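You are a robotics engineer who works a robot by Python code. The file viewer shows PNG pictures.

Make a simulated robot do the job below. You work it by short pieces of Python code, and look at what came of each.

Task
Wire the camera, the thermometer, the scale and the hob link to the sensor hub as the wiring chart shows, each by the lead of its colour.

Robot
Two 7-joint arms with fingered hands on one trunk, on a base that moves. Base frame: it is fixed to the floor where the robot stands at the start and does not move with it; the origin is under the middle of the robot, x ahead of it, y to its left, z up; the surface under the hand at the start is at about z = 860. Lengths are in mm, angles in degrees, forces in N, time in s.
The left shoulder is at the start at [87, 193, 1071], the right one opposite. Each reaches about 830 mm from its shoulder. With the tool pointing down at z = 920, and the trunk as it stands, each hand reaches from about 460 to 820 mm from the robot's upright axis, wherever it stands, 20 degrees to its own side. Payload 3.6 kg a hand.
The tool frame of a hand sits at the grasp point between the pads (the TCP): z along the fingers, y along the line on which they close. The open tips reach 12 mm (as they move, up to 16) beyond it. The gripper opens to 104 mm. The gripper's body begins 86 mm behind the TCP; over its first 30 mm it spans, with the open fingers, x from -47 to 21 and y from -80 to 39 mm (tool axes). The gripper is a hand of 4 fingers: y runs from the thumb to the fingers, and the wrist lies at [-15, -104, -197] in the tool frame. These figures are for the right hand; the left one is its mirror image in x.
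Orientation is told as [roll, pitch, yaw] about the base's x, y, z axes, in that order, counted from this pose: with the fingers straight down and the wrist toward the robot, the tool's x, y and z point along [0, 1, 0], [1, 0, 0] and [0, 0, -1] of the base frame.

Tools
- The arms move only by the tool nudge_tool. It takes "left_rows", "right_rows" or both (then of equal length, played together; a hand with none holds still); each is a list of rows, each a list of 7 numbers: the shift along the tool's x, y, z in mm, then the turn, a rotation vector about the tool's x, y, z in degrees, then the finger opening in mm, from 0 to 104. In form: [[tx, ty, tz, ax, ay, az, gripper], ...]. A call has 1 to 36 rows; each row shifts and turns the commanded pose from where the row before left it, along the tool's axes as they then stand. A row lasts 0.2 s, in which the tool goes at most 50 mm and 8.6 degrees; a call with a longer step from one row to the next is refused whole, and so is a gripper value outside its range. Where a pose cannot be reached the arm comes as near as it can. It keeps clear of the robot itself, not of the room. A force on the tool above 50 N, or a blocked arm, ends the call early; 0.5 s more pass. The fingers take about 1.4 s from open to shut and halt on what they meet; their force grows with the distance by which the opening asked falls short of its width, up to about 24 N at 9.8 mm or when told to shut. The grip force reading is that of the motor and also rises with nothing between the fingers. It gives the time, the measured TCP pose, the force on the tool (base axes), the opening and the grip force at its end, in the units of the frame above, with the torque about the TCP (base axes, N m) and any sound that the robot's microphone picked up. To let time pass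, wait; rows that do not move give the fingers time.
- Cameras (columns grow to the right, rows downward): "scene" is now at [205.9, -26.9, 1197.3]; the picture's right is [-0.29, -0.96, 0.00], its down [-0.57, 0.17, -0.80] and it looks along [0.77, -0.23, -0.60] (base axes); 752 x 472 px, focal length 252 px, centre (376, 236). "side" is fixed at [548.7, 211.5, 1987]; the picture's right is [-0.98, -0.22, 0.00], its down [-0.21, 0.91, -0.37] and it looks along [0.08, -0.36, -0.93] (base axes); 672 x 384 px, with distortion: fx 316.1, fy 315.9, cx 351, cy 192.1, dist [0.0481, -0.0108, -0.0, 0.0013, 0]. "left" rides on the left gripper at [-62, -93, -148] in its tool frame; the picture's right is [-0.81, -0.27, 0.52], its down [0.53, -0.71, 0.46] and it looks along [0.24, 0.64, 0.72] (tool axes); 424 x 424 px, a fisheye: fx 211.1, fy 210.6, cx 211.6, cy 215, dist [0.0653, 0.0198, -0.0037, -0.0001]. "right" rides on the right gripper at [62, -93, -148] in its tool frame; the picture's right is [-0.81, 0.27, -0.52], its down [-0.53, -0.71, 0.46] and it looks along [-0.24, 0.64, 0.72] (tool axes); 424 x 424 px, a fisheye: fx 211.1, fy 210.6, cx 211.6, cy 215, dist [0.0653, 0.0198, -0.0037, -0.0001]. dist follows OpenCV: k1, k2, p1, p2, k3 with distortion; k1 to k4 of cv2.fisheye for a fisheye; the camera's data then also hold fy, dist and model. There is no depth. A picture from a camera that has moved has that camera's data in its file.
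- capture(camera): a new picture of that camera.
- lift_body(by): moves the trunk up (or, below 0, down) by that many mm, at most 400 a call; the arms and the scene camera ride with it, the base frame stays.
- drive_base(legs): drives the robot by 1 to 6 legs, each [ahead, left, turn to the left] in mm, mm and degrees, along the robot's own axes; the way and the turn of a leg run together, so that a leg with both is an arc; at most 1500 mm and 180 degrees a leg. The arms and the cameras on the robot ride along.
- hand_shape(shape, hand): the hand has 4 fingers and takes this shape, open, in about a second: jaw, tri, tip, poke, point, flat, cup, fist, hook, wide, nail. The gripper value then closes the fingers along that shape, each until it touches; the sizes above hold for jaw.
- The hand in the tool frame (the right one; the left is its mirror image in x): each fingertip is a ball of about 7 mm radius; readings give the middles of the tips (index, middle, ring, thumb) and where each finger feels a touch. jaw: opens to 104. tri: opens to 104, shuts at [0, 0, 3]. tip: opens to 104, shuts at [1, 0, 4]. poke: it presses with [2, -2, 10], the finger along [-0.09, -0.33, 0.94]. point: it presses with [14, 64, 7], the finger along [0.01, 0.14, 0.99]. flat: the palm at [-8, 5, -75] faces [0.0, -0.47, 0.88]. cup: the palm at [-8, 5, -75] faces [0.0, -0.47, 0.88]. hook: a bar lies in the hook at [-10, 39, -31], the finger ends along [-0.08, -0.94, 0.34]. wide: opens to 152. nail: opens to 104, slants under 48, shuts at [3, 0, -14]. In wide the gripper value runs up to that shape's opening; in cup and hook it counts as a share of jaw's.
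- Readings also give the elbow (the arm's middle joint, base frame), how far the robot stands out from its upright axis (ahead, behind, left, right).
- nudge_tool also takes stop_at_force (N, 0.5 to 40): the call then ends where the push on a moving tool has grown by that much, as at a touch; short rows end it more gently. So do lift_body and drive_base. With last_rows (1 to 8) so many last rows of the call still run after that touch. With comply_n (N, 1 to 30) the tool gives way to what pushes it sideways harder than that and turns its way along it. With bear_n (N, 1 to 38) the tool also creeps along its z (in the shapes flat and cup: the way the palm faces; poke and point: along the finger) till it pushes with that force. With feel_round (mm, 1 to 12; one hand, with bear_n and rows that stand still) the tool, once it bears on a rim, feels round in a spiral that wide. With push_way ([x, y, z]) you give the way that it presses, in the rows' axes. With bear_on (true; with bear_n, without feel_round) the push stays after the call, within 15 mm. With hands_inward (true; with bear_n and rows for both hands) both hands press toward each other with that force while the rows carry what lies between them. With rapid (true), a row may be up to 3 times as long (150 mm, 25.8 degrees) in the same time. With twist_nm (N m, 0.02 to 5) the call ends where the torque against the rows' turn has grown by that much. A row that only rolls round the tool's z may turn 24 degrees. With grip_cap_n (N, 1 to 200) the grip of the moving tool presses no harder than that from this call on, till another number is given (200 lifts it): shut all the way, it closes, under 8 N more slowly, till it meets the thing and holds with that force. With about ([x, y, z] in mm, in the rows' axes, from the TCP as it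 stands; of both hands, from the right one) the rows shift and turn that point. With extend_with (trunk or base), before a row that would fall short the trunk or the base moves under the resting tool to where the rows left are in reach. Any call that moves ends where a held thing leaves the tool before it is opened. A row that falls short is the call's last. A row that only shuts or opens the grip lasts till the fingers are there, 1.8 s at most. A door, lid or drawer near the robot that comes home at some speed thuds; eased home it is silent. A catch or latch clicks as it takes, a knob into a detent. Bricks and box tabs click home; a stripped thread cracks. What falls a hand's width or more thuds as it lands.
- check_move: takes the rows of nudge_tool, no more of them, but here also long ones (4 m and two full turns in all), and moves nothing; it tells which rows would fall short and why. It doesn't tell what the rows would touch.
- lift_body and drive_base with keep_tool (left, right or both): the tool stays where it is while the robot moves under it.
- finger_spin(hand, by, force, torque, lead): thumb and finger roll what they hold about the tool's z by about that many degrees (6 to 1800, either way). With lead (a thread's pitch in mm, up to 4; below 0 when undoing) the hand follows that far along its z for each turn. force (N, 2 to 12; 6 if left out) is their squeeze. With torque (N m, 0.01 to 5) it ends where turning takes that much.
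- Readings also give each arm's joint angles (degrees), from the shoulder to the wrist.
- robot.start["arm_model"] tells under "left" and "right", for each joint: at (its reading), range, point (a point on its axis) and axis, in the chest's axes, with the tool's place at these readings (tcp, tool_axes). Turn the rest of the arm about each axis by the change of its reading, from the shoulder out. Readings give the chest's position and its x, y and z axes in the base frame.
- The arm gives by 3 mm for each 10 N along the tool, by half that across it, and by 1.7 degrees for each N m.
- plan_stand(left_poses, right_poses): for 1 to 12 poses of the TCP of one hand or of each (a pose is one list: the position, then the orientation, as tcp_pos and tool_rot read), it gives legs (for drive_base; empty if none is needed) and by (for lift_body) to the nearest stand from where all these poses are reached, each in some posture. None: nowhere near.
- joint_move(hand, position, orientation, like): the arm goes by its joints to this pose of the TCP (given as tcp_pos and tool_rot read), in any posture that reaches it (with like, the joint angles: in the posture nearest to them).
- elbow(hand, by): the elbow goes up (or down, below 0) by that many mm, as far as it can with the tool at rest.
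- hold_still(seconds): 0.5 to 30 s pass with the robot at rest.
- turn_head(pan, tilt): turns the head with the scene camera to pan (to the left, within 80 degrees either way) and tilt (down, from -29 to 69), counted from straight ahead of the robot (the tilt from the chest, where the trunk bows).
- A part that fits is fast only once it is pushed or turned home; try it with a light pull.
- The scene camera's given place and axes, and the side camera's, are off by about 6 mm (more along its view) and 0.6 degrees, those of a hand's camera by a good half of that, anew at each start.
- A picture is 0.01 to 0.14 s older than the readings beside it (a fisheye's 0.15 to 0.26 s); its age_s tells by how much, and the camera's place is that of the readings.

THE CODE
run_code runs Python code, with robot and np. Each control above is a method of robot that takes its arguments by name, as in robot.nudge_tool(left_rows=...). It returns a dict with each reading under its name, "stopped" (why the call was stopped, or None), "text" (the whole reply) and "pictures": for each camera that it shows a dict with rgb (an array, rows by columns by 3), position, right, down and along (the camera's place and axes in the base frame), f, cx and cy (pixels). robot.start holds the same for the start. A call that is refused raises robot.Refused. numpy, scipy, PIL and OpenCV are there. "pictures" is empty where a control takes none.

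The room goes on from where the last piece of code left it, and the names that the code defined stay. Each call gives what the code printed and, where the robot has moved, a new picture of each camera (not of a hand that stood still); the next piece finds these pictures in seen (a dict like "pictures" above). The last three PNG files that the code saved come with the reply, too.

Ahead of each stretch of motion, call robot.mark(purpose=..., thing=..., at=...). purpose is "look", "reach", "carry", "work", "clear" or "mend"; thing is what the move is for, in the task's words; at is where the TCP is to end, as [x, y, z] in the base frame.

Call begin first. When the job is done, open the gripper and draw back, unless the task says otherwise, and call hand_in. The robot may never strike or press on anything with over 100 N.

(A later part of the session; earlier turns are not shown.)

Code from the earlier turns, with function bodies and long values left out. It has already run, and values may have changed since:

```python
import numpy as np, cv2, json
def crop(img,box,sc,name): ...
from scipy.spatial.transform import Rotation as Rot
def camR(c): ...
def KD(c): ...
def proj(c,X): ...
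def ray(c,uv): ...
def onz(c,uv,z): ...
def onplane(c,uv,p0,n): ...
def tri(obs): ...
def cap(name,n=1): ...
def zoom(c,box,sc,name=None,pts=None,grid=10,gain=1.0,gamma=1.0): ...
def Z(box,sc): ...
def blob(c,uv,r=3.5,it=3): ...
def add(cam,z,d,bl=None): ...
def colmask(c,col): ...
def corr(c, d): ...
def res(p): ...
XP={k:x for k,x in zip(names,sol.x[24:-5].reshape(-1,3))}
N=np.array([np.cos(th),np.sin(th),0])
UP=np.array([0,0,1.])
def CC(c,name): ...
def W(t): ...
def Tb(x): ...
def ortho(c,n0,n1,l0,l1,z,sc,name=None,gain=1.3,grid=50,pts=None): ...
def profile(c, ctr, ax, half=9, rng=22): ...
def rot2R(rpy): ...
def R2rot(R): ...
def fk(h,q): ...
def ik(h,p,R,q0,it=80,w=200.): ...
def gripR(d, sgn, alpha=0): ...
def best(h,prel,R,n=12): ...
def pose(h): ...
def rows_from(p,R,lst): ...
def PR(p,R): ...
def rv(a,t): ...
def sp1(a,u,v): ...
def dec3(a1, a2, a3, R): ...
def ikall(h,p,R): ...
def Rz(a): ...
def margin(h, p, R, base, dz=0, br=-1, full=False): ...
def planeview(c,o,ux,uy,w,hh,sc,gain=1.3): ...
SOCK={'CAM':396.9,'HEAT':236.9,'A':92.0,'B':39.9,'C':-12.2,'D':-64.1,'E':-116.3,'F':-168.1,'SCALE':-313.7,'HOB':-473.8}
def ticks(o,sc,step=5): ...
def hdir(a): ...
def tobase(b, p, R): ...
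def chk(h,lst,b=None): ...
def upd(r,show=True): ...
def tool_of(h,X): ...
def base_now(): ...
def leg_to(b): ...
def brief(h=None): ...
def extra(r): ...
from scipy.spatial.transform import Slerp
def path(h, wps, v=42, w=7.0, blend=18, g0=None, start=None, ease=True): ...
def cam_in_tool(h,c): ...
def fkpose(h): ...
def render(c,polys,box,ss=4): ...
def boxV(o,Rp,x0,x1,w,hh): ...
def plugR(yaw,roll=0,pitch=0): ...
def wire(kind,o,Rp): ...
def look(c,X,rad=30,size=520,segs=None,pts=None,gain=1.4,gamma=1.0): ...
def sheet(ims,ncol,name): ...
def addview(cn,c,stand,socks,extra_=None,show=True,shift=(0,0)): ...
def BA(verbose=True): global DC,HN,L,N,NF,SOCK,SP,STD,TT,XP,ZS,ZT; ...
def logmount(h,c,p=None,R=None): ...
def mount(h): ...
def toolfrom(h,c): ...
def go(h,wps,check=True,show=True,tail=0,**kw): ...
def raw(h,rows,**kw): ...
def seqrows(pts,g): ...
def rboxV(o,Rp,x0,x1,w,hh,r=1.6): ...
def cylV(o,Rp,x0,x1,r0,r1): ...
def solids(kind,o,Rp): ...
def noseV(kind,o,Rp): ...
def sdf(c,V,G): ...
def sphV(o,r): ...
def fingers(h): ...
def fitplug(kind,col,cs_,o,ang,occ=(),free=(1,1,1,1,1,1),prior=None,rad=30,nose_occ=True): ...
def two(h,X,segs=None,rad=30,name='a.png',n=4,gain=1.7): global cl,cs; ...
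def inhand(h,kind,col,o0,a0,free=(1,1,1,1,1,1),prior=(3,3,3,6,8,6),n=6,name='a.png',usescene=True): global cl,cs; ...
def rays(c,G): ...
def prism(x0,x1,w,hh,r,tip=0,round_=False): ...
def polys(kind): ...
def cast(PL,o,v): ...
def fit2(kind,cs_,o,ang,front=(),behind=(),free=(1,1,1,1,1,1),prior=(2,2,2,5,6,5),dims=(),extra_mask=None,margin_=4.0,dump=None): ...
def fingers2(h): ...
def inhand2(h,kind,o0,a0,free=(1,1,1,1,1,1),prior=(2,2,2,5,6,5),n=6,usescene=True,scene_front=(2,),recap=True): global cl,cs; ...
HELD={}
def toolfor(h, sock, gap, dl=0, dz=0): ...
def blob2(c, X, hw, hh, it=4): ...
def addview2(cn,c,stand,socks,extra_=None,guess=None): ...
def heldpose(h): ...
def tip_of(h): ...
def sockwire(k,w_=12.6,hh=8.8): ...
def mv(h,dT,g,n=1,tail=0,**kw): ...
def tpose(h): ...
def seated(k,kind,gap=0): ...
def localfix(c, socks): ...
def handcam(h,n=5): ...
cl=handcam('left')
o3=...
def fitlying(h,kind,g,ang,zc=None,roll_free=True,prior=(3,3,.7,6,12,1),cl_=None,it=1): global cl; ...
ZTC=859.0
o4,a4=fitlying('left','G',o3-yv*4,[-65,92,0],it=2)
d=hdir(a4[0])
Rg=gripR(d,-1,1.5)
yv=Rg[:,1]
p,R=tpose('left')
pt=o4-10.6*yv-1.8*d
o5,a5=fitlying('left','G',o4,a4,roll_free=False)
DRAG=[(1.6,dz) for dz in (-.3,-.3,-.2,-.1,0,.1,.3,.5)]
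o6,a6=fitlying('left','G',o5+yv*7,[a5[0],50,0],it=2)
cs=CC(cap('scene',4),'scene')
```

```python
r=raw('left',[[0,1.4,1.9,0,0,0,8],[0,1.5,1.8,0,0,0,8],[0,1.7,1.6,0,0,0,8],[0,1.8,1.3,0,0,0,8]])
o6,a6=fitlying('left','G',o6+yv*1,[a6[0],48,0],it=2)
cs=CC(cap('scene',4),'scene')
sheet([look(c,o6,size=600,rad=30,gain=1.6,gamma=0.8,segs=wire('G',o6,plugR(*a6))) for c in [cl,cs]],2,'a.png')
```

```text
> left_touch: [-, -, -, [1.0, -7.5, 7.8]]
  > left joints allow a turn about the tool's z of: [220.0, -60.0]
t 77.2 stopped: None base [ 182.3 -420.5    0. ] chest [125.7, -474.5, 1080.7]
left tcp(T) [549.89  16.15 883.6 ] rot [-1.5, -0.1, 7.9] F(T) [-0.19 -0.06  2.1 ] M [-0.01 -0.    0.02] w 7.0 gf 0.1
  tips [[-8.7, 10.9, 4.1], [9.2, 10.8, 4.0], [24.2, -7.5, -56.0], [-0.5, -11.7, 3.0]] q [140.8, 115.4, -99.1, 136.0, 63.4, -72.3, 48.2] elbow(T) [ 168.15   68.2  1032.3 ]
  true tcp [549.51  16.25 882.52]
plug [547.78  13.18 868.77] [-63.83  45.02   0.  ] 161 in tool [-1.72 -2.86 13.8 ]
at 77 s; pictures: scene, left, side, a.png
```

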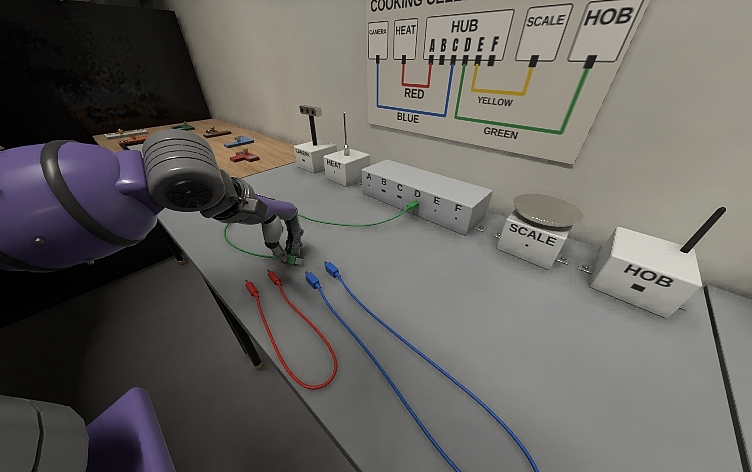

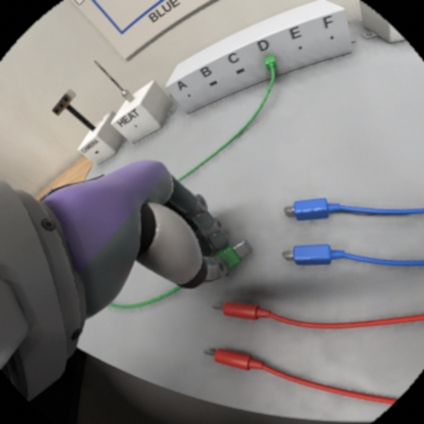

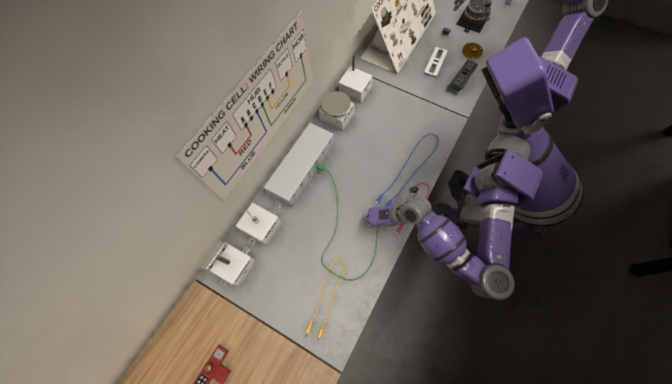

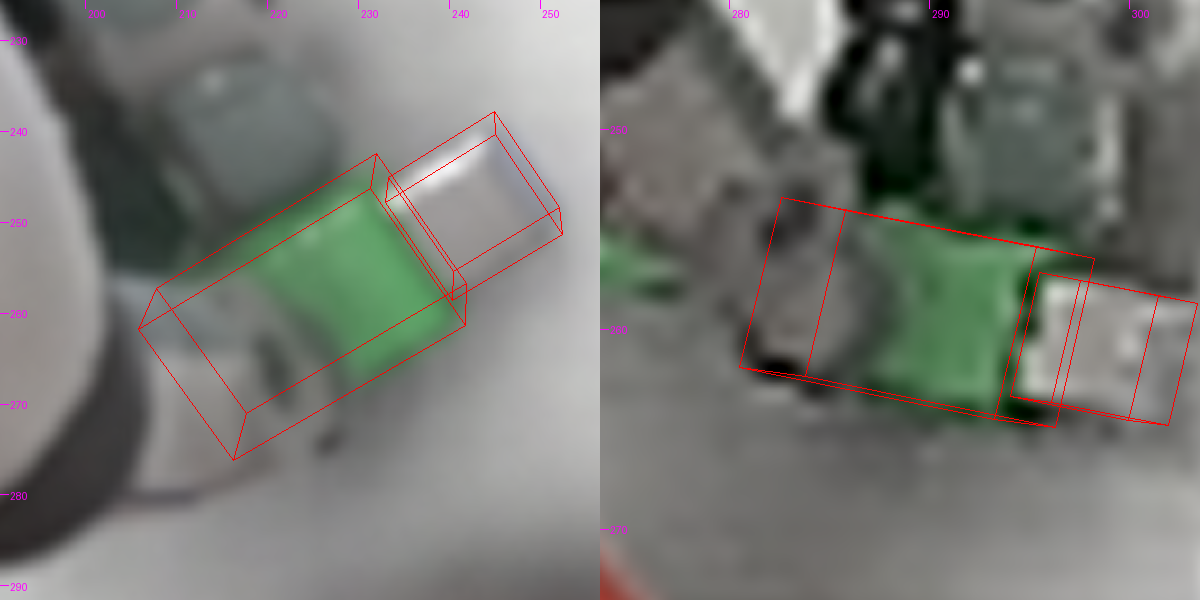

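```python
r=raw('left',[[0,1.2,-0.1,0,0,0,8]]*9+[[0,0,0,0,0,0,8]]*2,bear_n=3.2)
o6,a6=fitlying('left','G',o6+yv*6.3,[a6[0],3,0],it=2)
cs=CC(cap('scene',4),'scene')
sheet([look(c,o6,size=600,rad=30,gain=1.6,gamma=0.8,segs=wire('G',o6,plugR(*a6))) for c in [cl,cs]],2,'a.png')
```

```text
> left_mean force: [-0.79, -0.03, 1.62]
  > left_touch: [-, -, -, [-1.0, -11.2, 9.0]]
  > right_mean force: [0.15, 0.01, -0.24]
  > left joints allow a turn about the tool's z of: [210.0, -70.0]
t 79.8 stopped: None base [ 182.3 -420.5    0. ] chest [125.8, -474.5, 1080.7]
left tcp(T) [559.23  20.17 880.3 ] rot [-1.5, -0.1, 7.9] F(T) [0.  0.  1.5] M [ 0.01  0.01 -0.01] w 8.9 gf 0.0
  tips [[-8.7, 10.9, 4.1], [9.2, 10.8, 4.0], [24.2, -7.5, -56.0], [-0.1, -10.7, 2.3]] q [140.4, 113.6, -99.4, 134.0, 63.3, -71.5, 48.3] elbow(T) [ 180.21   71.15 1037.8 ]
  true tcp [559.78  20.11 880.96]
plug [556.52  15.47 864.93] [-66.83  -1.35   0.  ] 144 in tool [-2.45 -4.89 16.09]
at 80 s; pictures: scene, left, side, a.png
```

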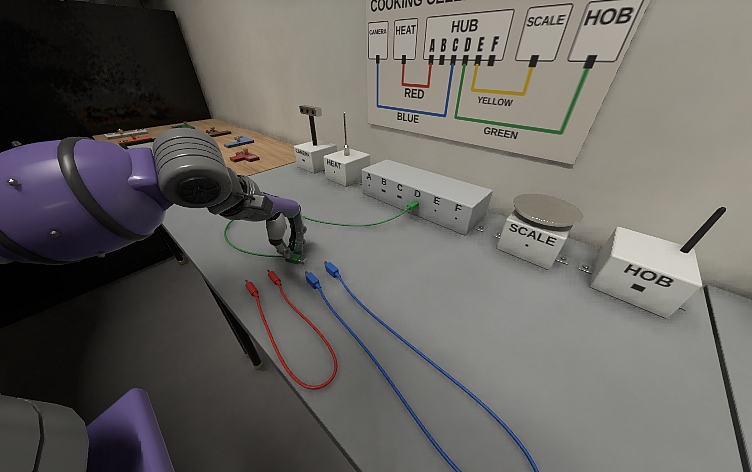

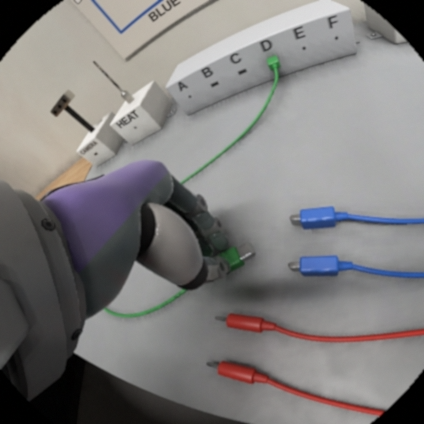

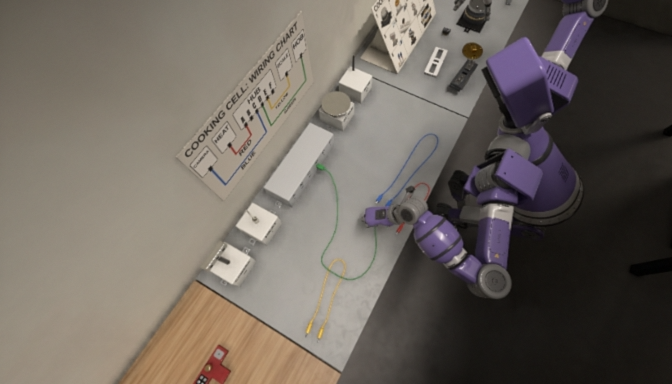

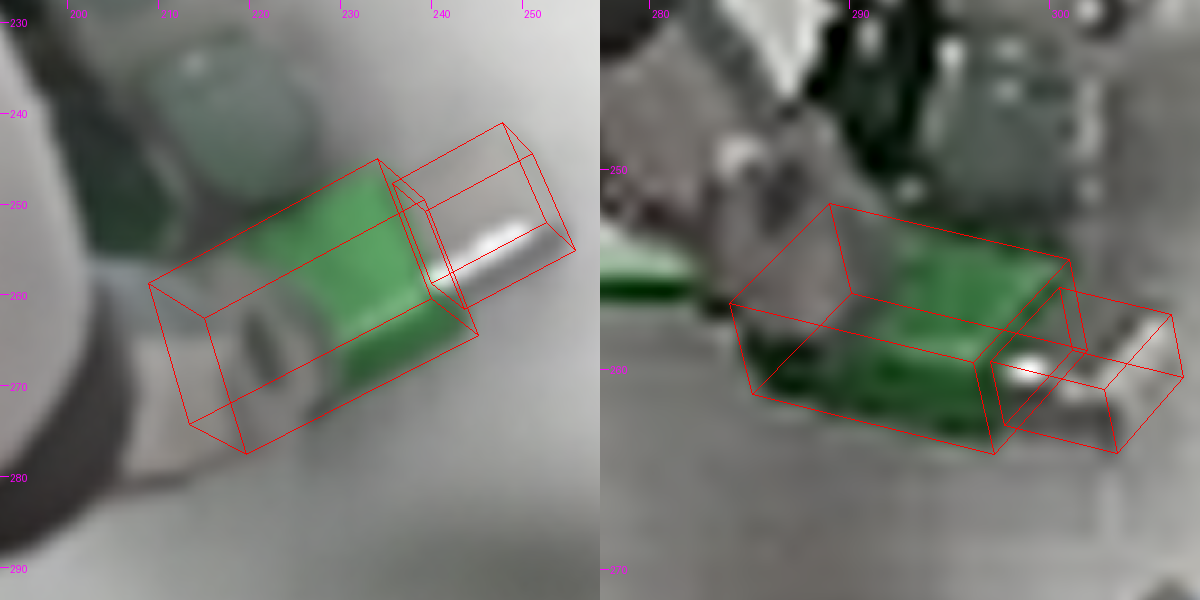

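```python
r=raw('left',[[0,-1.0,0,0,0,0,6.5],[0,-1.0,-0.3,0,0,0,5],[0,-0.8,-0.3,0,0,0,4]])
r=raw('left',[[0,-0.2,0.4,0,0,0,g] for g in [6,7.5,9,10,11,12,13,14,15]]+[[0,0,0,0,0,0,15]]*2,bear_n=3)
o6,a6=fitlying('left','G',o6,[a6[0],0,0],it=2)
cs=CC(cap('scene',4),'scene')
sheet([look(c,o6,size=600,rad=30,gain=1.6,gamma=0.8,segs=wire('G',o6,plugR(*a6))) for c in [cl,cs]],2,'a.png')
```

```text
> left_touch: [[-13.3, 5.6, 10.0], [8.6, 7.0, 9.2], -, [5.4, -9.8, 10.1]]
  > left joints allow a turn about the tool's z of: [210.0, -70.0]
t 80.9 stopped: None base [ 182.3 -420.5    0. ] chest [125.8, -474.4, 1080.7]
left tcp(T) [557.04  19.1  881.4 ] rot [-1.5, -0.1, 7.9] F(T) [0.49 0.46 0.2 ] M [ 0.04 -0.03 -0.01] w 6.9 gf 6.6
  tips [[-8.2, 6.3, 2.8], [9.4, 9.2, 2.4], [25.4, -6.0, -62.6], [0.6, -8.9, 2.0]] q [140.3, 114.0, -99.1, 134.5, 63.4, -71.7, 48.4] elbow(T) [ 176.77   71.49 1035.5 ]
  true tcp [556.45  18.85 881.54]
  > left_mean force: [-1.26, 0.08, 2.79]
  > left_touch: [-, -, -, [0.1, -12.0, 8.0]]
  > right_mean force: [-0.1, 0.03, 0.03]
  > left joints allow a turn about the tool's z of: [220.0, -70.0]
t 83.4 stopped: None base [ 182.3 -420.5    0. ] chest [125.7, -474.4, 1080.7]
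left tcp(T) [555.76  17.79 879.7 ] rot [-1.5, 0.1, 7.8] F(T) [-1.02 -0.09  2.5 ] M [-0.01  0.01  0.01] w 15.9 gf 0.0
  tips [[-8.9, 15.5, 4.2], [9.0, 15.0, 4.3], [25.1, -7.6, -54.8], [0.0, -15.0, 2.7]] q [140.0, 114.3, -99.2, 134.8, 63.2, -71.4, 48.5] elbow(T) [ 177.27   66.63 1037.5 ]
  true tcp [555.43  18.13 880.12]
plug [550.89  13.8  867.24] [-66.34 -23.28   0.  ] 321 in tool [-1.74 -5.91 12.93]
at 84 s; pictures: scene, left, side, a.png
```

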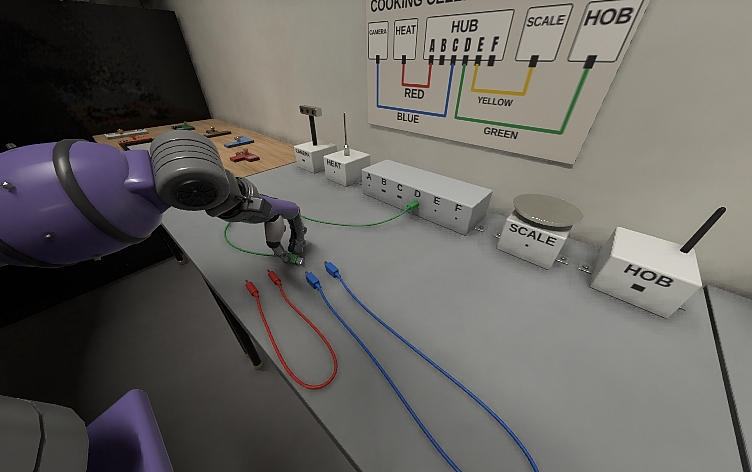

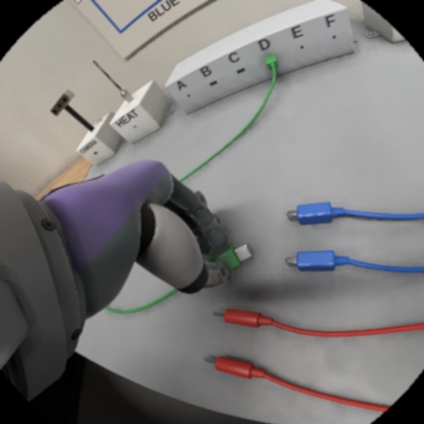

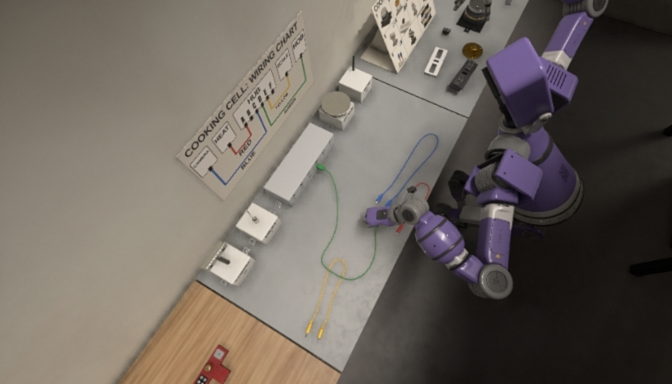

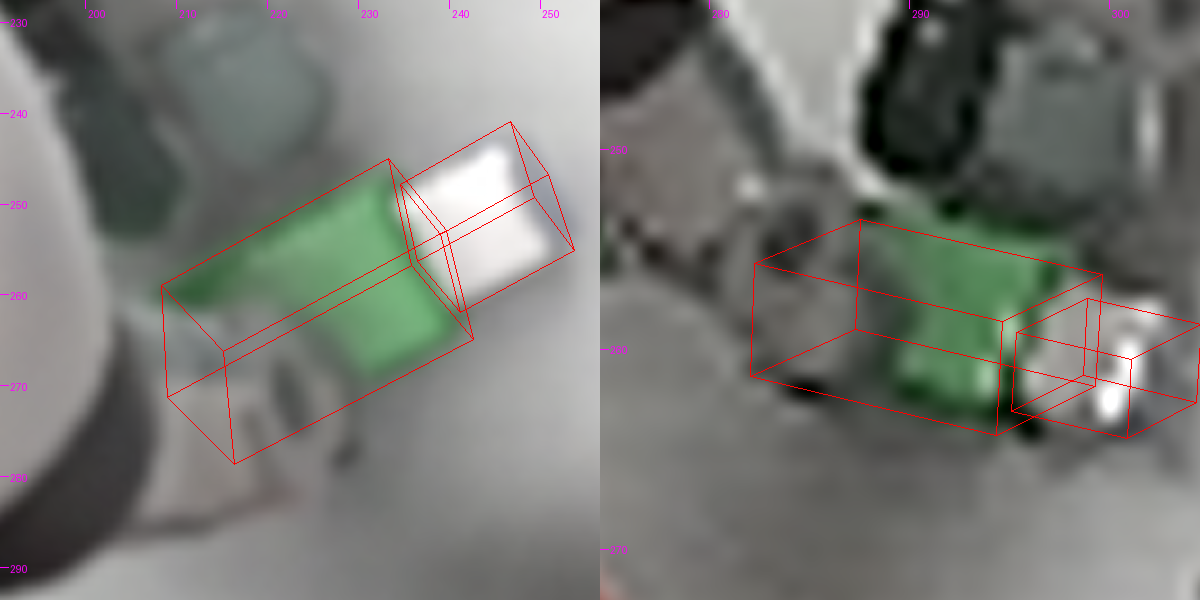

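```python
for r0 in [25,38]:
    o7,a7=fitlying('left','G',o6,[-66,r0,0],it=2,cl_=cl)
sheet([look(c,o7,size=600,rad=30,gain=1.6,gamma=0.8,segs=wire('G',o7,plugR(*a7))) for c in [cl,cs]],2,'a.png')
p,R=tpose('left'); Rp=plugR(*a7)
for nm,(y_,z_) in dict(pivot=(-8.2,-5.7),E1=(-8.2,5.7),ridge=(8.2,5.7),lead=(8.2,-5.7)).items(): print(nm,R.T@(o7+Rp@np.array([0,y_,z_])-p))
```

```text
plug [551.26  13.54 867.5 ] [-69.71  25.25   0.  ] 317 in tool [-2.14 -5.68 12.69]
plug [551.13  13.2  868.78] [-68.84  43.45   0.  ] 312 in tool [-2.43 -5.94 11.41]
pivot [-2.06 -7.96 21.19]
E1 [ -1.84 -15.79  12.91]
ridge [-2.79 -3.92  1.64]
lead [-3.02  3.92  9.91]
at 84 s; pictures: a.png
```

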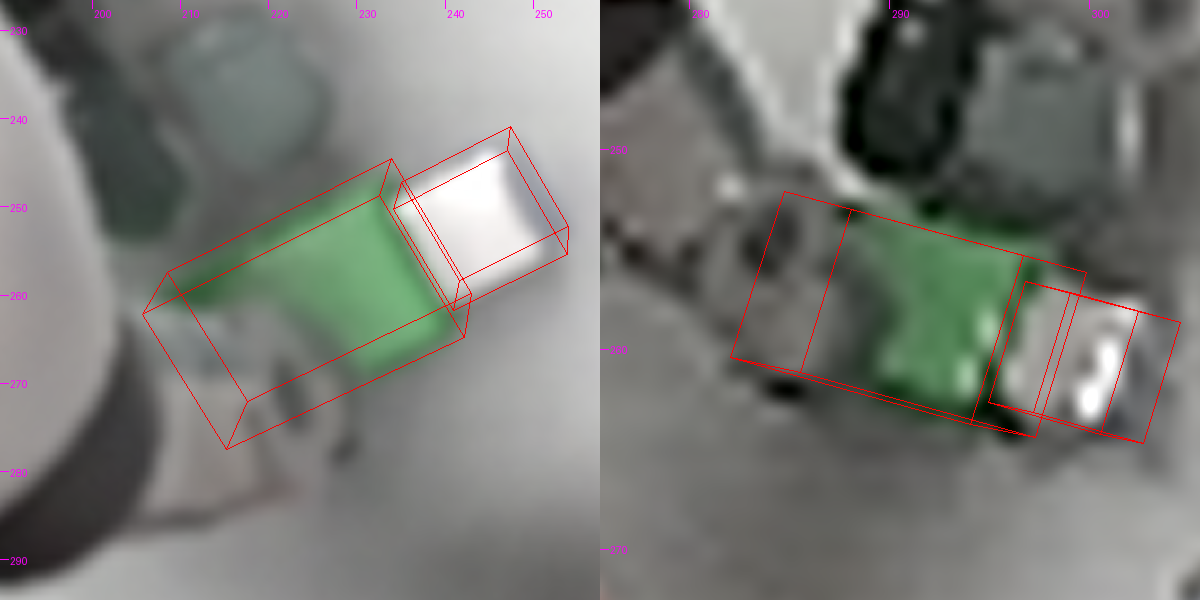

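```python
r=raw('left',[[0,1.25,-0.1,0,0,0,15]]*6+[[0,0,0,0,0,0,15]],bear_n=3.2)
r=raw('left',[[0,-1.4,0,0,0,0,12],[0,-1.4,0,0,0,0,9.5],[0,-1.3,-0.3,0,0,0,7],[0,-1.3,-0.4,0,0,0,4.5],[0,0,0,0,0,0,4.5]])
o7,a7=fitlying('left','G',W([556.5,15.5,865]),[-66,0,0],it=2,prior=(3,3,.7,6,5,1))
cs=CC(cap('scene',4),'scene')
sheet([look(c,o7,size=600,rad=30,gain=1.6,gamma=0.8,segs=sg) for sg in [None,wire('G',o7,plugR(*a7))] for c in [cl,cs]],2,'a.png')
```

```text
> left_touch: [-, -, -, [0.4, -15.3, 10.2]]
  > left joints allow a turn about the tool's z of: [210.0, -70.0]
t 85.3 stopped: None base [ 182.3 -420.5    0. ] chest [125.6, -474.6, 1080.7]
left tcp(T) [561.84  20.52 881.4 ] rot [-1.5, 0.0, 7.9] F(T) [1.12 0.44 3.6 ] M [-0.    0.05  0.03] w 13.6 gf 0.0
  tips [[-8.9, 15.5, 4.2], [9.0, 15.0, 4.3], [25.1, -7.6, -54.8], [-0.5, -14.6, 2.2]] q [139.9, 113.2, -99.0, 133.5, 63.4, -71.1, 48.4] elbow(T) [ 179.49   70.42 1040.  ]
  true tcp [561.9   20.77 881.64]
  > left_touch: [[-12.2, 7.2, 9.3], [9.7, 9.1, 10.2], -, [6.0, -8.2, 9.9]]
  > left joints allow a turn about the tool's z of: [210.0, -70.0]
t 86.8 stopped: None base [ 182.3 -420.5    0. ] chest [125.8, -474.6, 1080.7]
left tcp(T) [557.08  18.28 881.2 ] rot [-1.5, -0.1, 7.9] F(T) [0.79 0.86 3.3 ] M [ 0.06 -0.   -0.01] w 9.5 gf 12.5
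  tips [[-8.7, 7.5, 1.5], [9.4, 11.9, 3.7], [25.6, -5.6, -63.7], [0.2, -7.5, 2.7]] q [139.6, 114.0, -98.9, 134.5, 63.1, -71.2, 48.6] elbow(T) [ 178.44   70.42 1041.4 ]
  true tcp [557.49  18.7  881.12]
plug [557.63  15.24 865.03] [-69.77  -1.61   0.  ] 127 in tool [-2.79 -1.34 16.17]
at 87 s; pictures: scene, left, side, a.png
```

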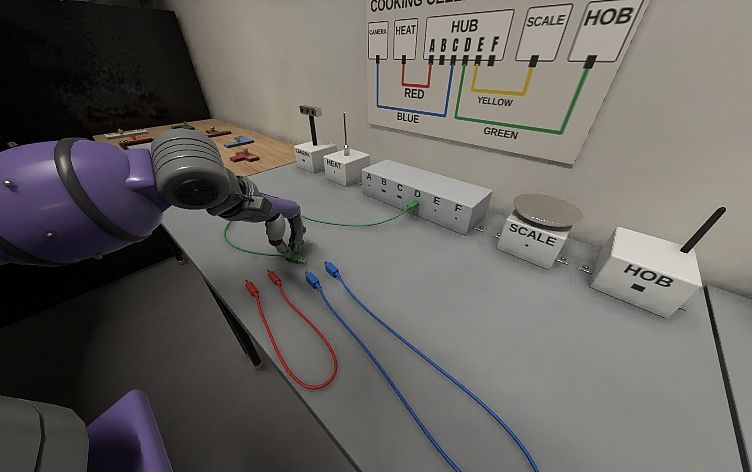

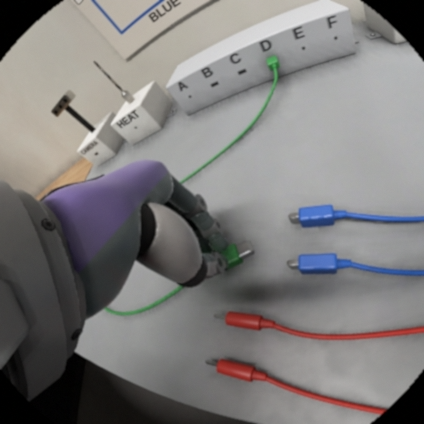

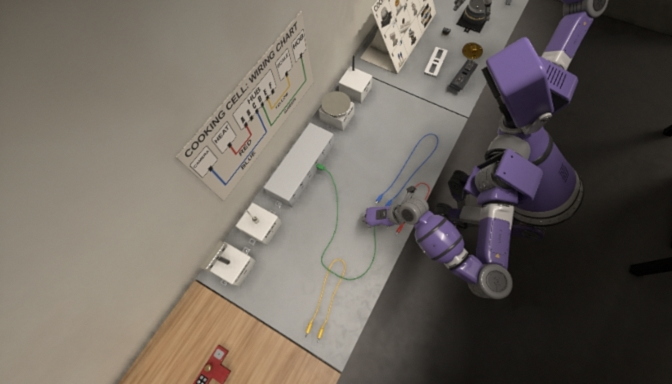

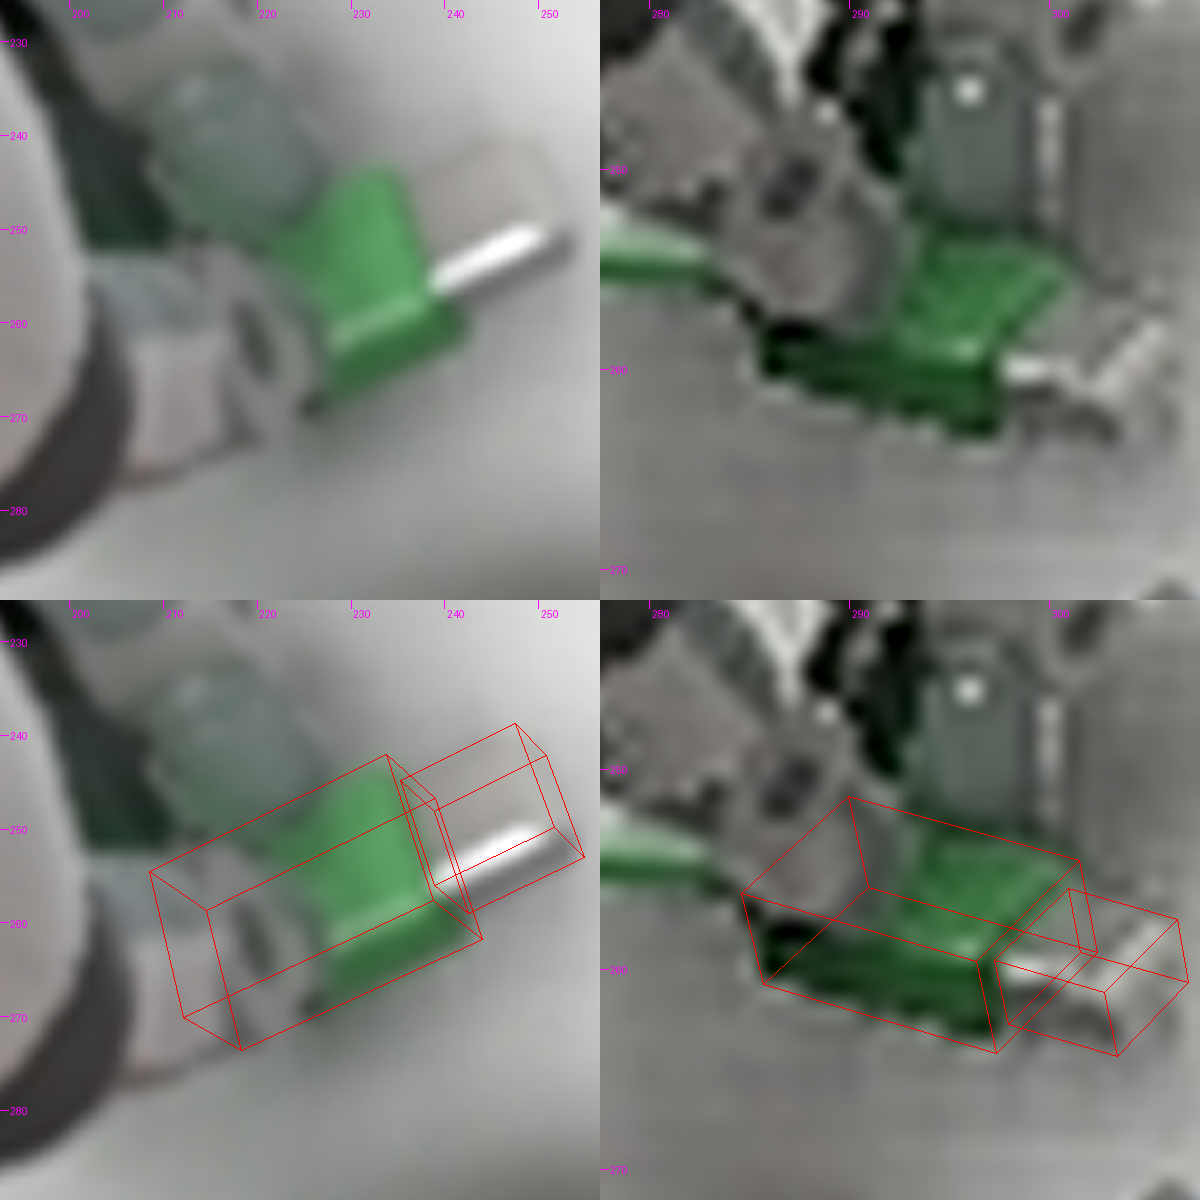

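```python
r=raw('left',[[0,0,0,2.5,0,0,4.5],[0,0,0,2.5,0,0,4.5],[0,-1.1,0,0,0,0,7.5],[0,-1.1,0,0,0,0,9.3],[0,-1.0,0,0,0,0,11],[0,0,0,0,0,0,11]],about=[0,8,10])
o7,a7=fitlying('left','G',o7,[a7[0],3,0],it=2,prior=(3,3,.7,6,8,1))
cs=CC(cap('scene',4),'scene')
sheet([look(c,o7,size=600,rad=30,gain=1.6,gamma=0.8,segs=sg) for sg in [None,wire('G',o7,plugR(*a7))] for c in [cl,cs]],2,'a.png')
```

```text
> left joints allow a turn about the tool's z of: [210.0, -60.0]
t 88.5 stopped: None base [ 182.3 -420.5    0. ] chest [125.8, -474.4, 1080.7]
left tcp(T) [555.11  18.22 881.4 ] rot [-1.5, 5.0, 7.6] F(T) [ 0.15  0.56 -0.6 ] M [-0.02 -0.02 -0.02] w 10.8 gf 0.1
  tips [[-9.6, 12.2, 3.5], [9.0, 12.8, 4.1], [24.7, -7.3, -55.0], [-0.2, -14.3, 2.5]] q [139.1, 111.2, -97.1, 131.3, 68.8, -74.8, 46.6] elbow(T) [ 190.28   73.41 1045.2 ]
  true tcp [555.44  17.97 881.32]
plug [554.83  14.35 864.96] [-69.42  -1.31   0.  ] 208 in tool [-2.59 -0.6  16.55]
at 88 s; pictures: scene, left, side, a.png
```

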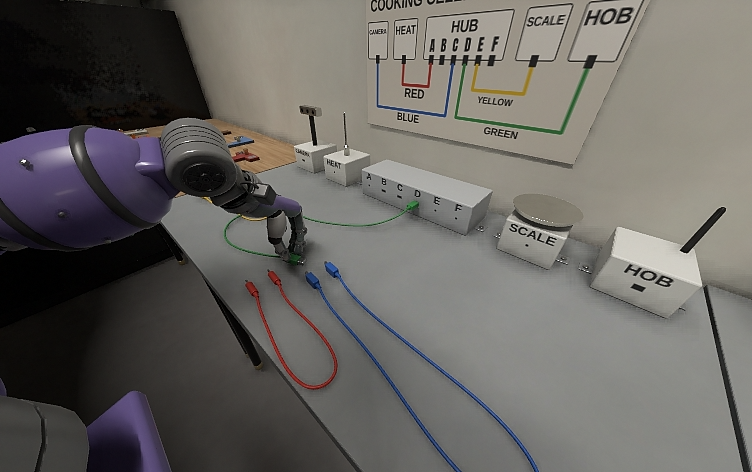

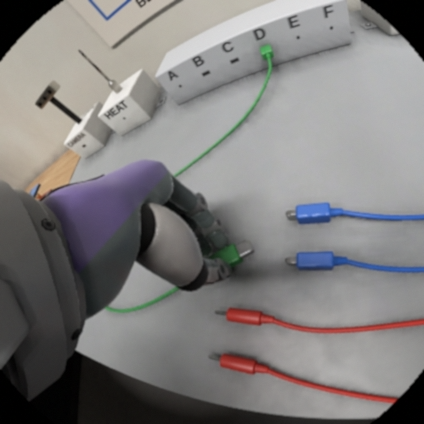

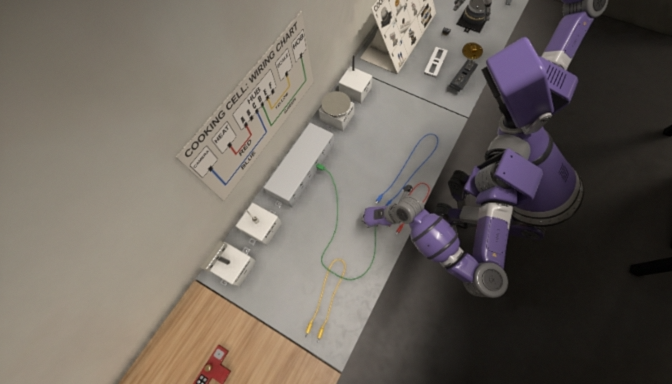

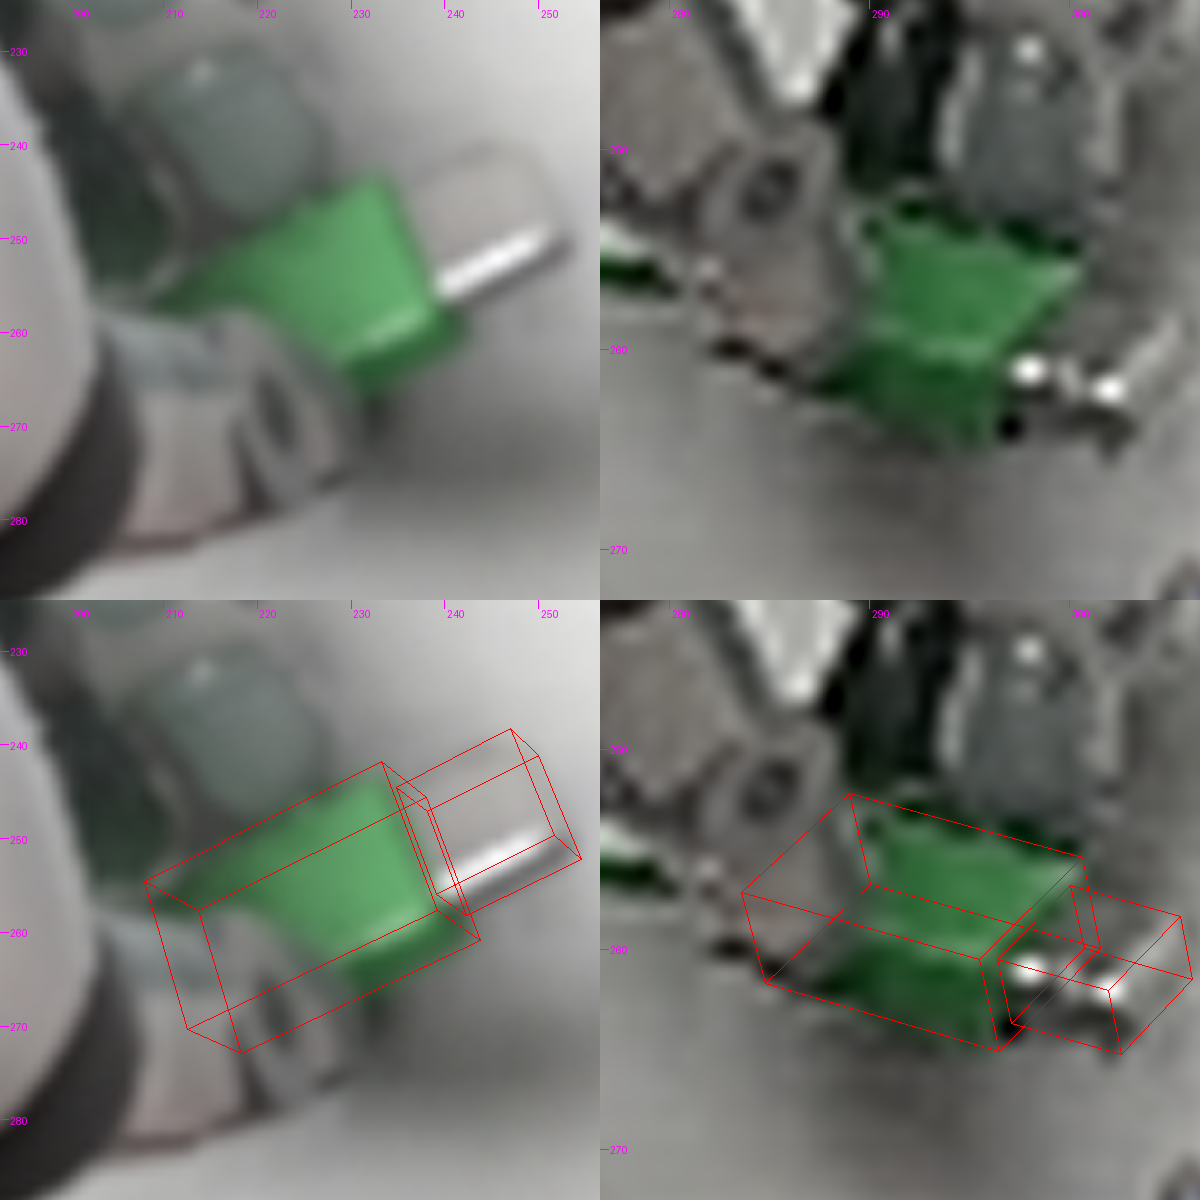

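```python
p,R=tpose('left'); d=hdir(a7[0]); Rg=gripR(d,-1,1.5); yv=Rg[:,1]
c0=o7-2.0*d
def atz(x,z): x=np.array(x,float); x[2]=z; return x
lst=[(atz((p+c0)/2,880.3),Slerp([0,1],Rot.from_matrix([R,Rg]))(0.5).as_matrix(),13),(atz(c0,878.8),Rg,14.3),(atz(c0,877.2),Rg,15),(atz(c0,875.4),Rg,15),(atz(c0,873.6),Rg,15),(atz(c0,872),Rg,15),(atz(c0,871.0),Rg,15),(atz(c0,871.0),Rg,15)]
r=raw('left',rows_from(p,R,lst))
o7,a7=fitlying('left','G',o7,[a7[0],0,0],it=2,prior=(3,3,.7,6,8,1))
cs=CC(cap('scene',4),'scene')
sheet([look(c,o7,size=600,rad=30,gain=1.6,gamma=0.8,segs=sg) for sg in [None,wire('G',o7,plugR(*a7))] for c in [cl,cs]],2,'a.png')
```

```text
> left_touch: [[-8.3, 9.2, 4.0], -, -, [-3.1, -16.5, 10.1]]
  > left joints allow a turn about the tool's z of: [210.0, -70.0]
t 90.4 stopped: None base [ 182.3 -420.5    0. ] chest [125.7, -474.5, 1080.7]
left tcp(T) [553.65  17.16 872.8 ] rot [-1.3, 0.0, 4.0] F(T) [ 1.   -0.22  2.8 ] M [-0.05  0.04  0.  ] w 15.7 gf 0.0
  tips [[-8.4, 15.3, 3.6], [9.1, 14.6, 4.3], [24.7, -7.3, -55.0], [0.5, -15.8, 2.5]] q [138.0, 115.2, -99.3, 134.5, 64.1, -67.7, 44.4] elbow(T) [ 168.27   68.13 1040.  ]
  true tcp [553.59  17.28 872.21]
plug [553.94  15.3  864.76] [-67.88  -0.55   0.  ] 271 in tool [-1.8  -0.36  7.49]
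at 90 s; pictures: scene, left, side, a.png
```

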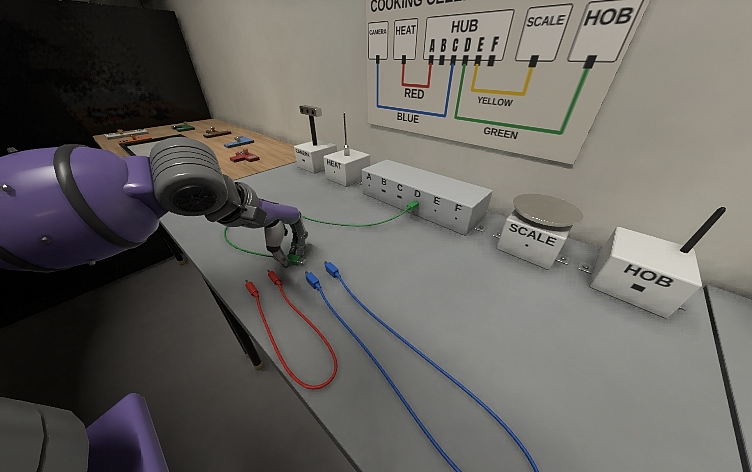

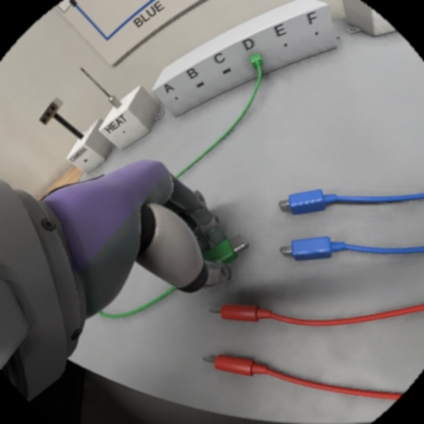

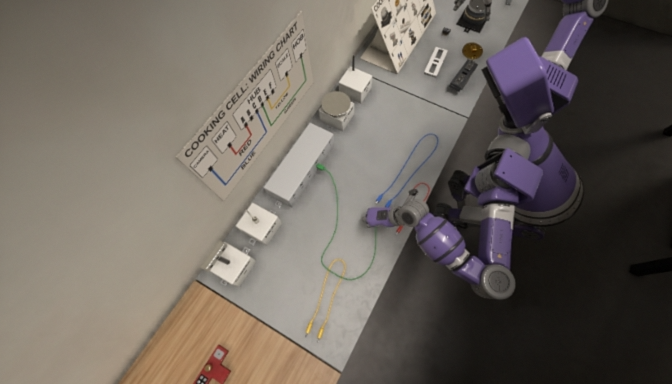

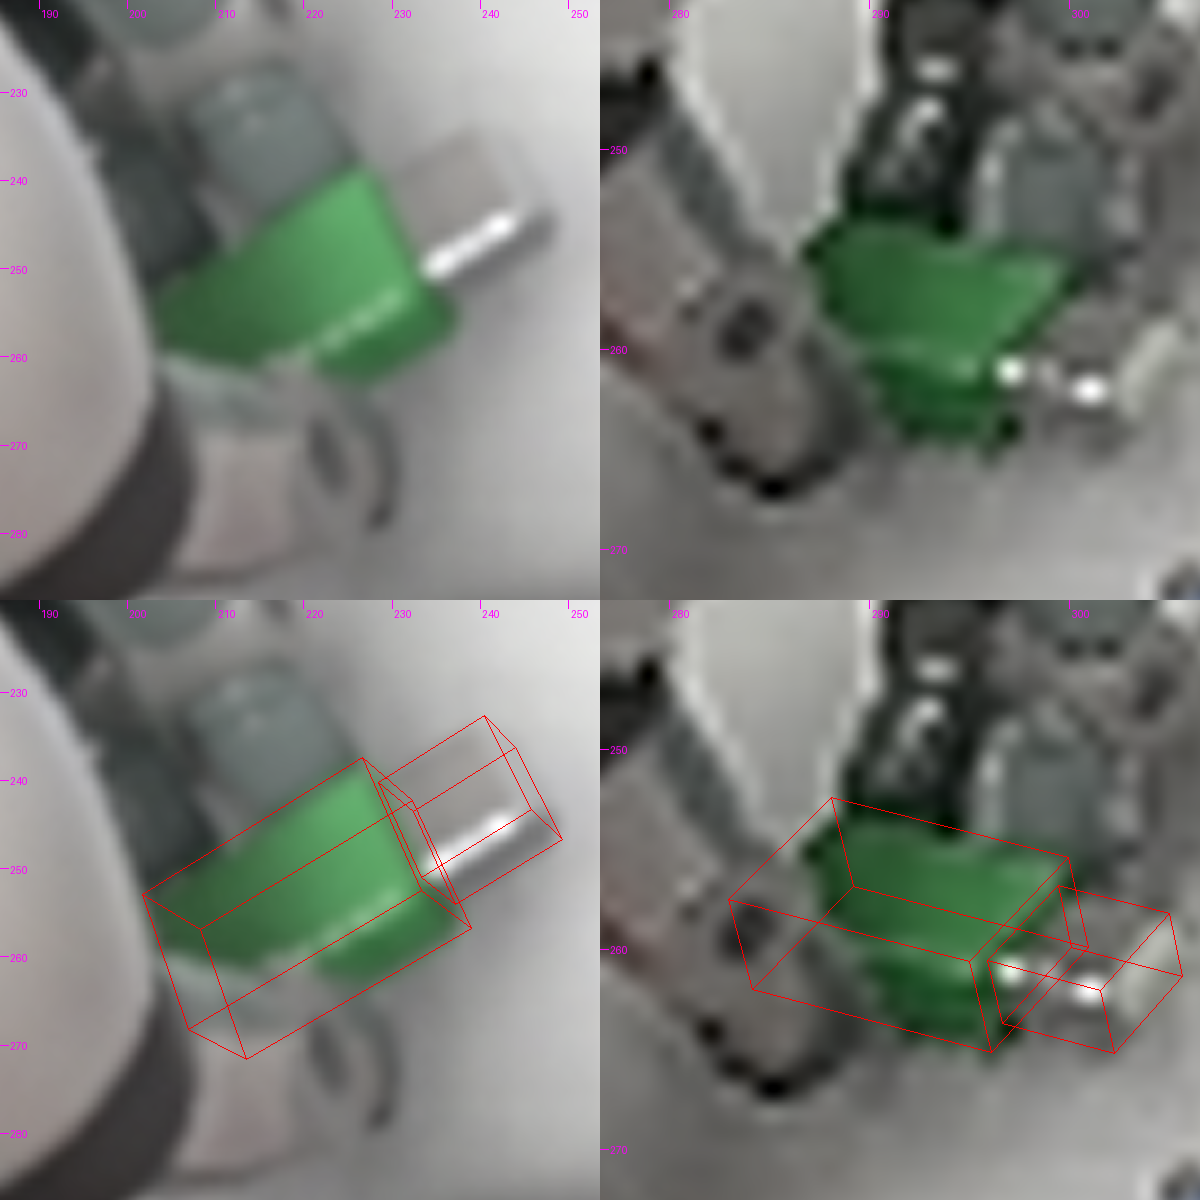

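```python
robot.mark(purpose='carry',thing='green lead, second plug to the hob link',at=[float(x) for x in W([839,SOCK['HOB'],901])])
r=raw('left',[[0,0,0,0,0,0,0],[0,0,0,0,0,0,0],[0,0,-5,0,0,0,0],[0,0,-10,0,0,0,0],[0,0,-12,0,0,0,0]])
def inhand3(h,kind,t0,yaw,prior=(1.5,1.5,0.8,4,4,4),free=(1,1,1,1,1,1)):
    global cl
    cl=handcam(h,6); p,R=tpose(h); F=fingers2(h)
    o,a,cst,_=fit2(kind,[cl],p+R@np.array(t0),[yaw,0,0],front=[[F[2]]],behind=[F[:2]],free=free,prior=prior,dump='b.png')
    Rp=plugR(*a); print('plug',Tb(o),a,'cost',round(cst),'| in tool',R.T@(o-p),'axis',R.T@Rp[:,0]*57.3,'wide',R.T@Rp[:,1]*57.3)
    HELD[h]=(R.T@(o-p),R.T@Rp,kind); cs=CC(cap('scene',4),'scene')
    sheet([look(c,o+Rp[:,0]*4,size=500,rad=28,gain=1.7,gamma=0.8,segs=sg) for sg in [None,wire(kind,o,Rp)] for c in [cl,cs]],2,'a.png')
inhand3('left','G',[-1.8,0,7.5],a7[0],free=(1,1,0,1,1,1))
sd=CC(cap('side',2),'side'); print('wall foot',Tb(onz(sd,(580,8),0)),Tb(onz(sd,(668,35),0)))
ps,Rs=toolfor('left','HOB',0)
for b in [(185,-830,0),(190,-760,-10),(195,-700,-20),(200,-650,-30),(215,-620,-35)]:
    print(b,[margin('left',x,Rs,b,0) for x in (ps-N*100,ps,ps+N*12)],chk('left',[(W([700,-475,950]),gripR(hdir(-30),-1)),(ps-N*100,Rs),(ps,Rs),(ps+N*14,Rs)],b)[:100])
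```

```text
> left_touch: [[-8.4, 9.4, 2.9], [9.6, 9.0, 4.2], -, [-0.2, -8.0, 2.8]]
  > left joints allow a turn about the tool's z of: [200.0, -60.0]
t 91.9 stopped: None base [ 182.3 -420.5    0. ] chest [124.4, -475.1, 1086.7]
left tcp(T) [552.52  17.45 897.  ] rot [-1.3, 0.0, 4.0] F(T) [-0.37 -0.53 -0.7 ] M [-0.01 -0.01  0.  ] w 12.0 gf 24.5
  tips [[-8.8, 14.7, 3.2], [9.2, 13.2, 3.7], [25.2, -6.2, -64.0], [0.5, -12.6, 3.7]] q [142.9, 114.7, -98.9, 134.2, 66.8, -72.7, 42.6] elbow(T) [ 174.55   65.61 1041.1 ]
  true tcp [552.45  17.8  897.5 ]
plug [553.9   15.38 890.04] [-68.82  -3.78   3.98] cost 328 | in tool [-2.61  0.51  7.52] axis [-57.23   0.58  -2.68] wide [ 0.4  57.18  3.73]
wall foot [  -20.15 -2772.02     0.  ] [ -707.01 -2781.82     0.  ]
(185, -830, 0) [14, 19, 19] every row is in reach
(190, -760, -10) [14, 15, 15] every row is in reach
(195, -700, -20) [15, 12, 11] every row is in reach
(200, -650, -30) [15, 16, 16] every row is in reach
(215, -620, -35) [10, 16, 17] left hand would fall short: row 1 (row 1: joint 4 at its end (1 is at the shoulder); short by 47.0 m
at 92 s; pictures: scene, left, side, b.png, a.png
```

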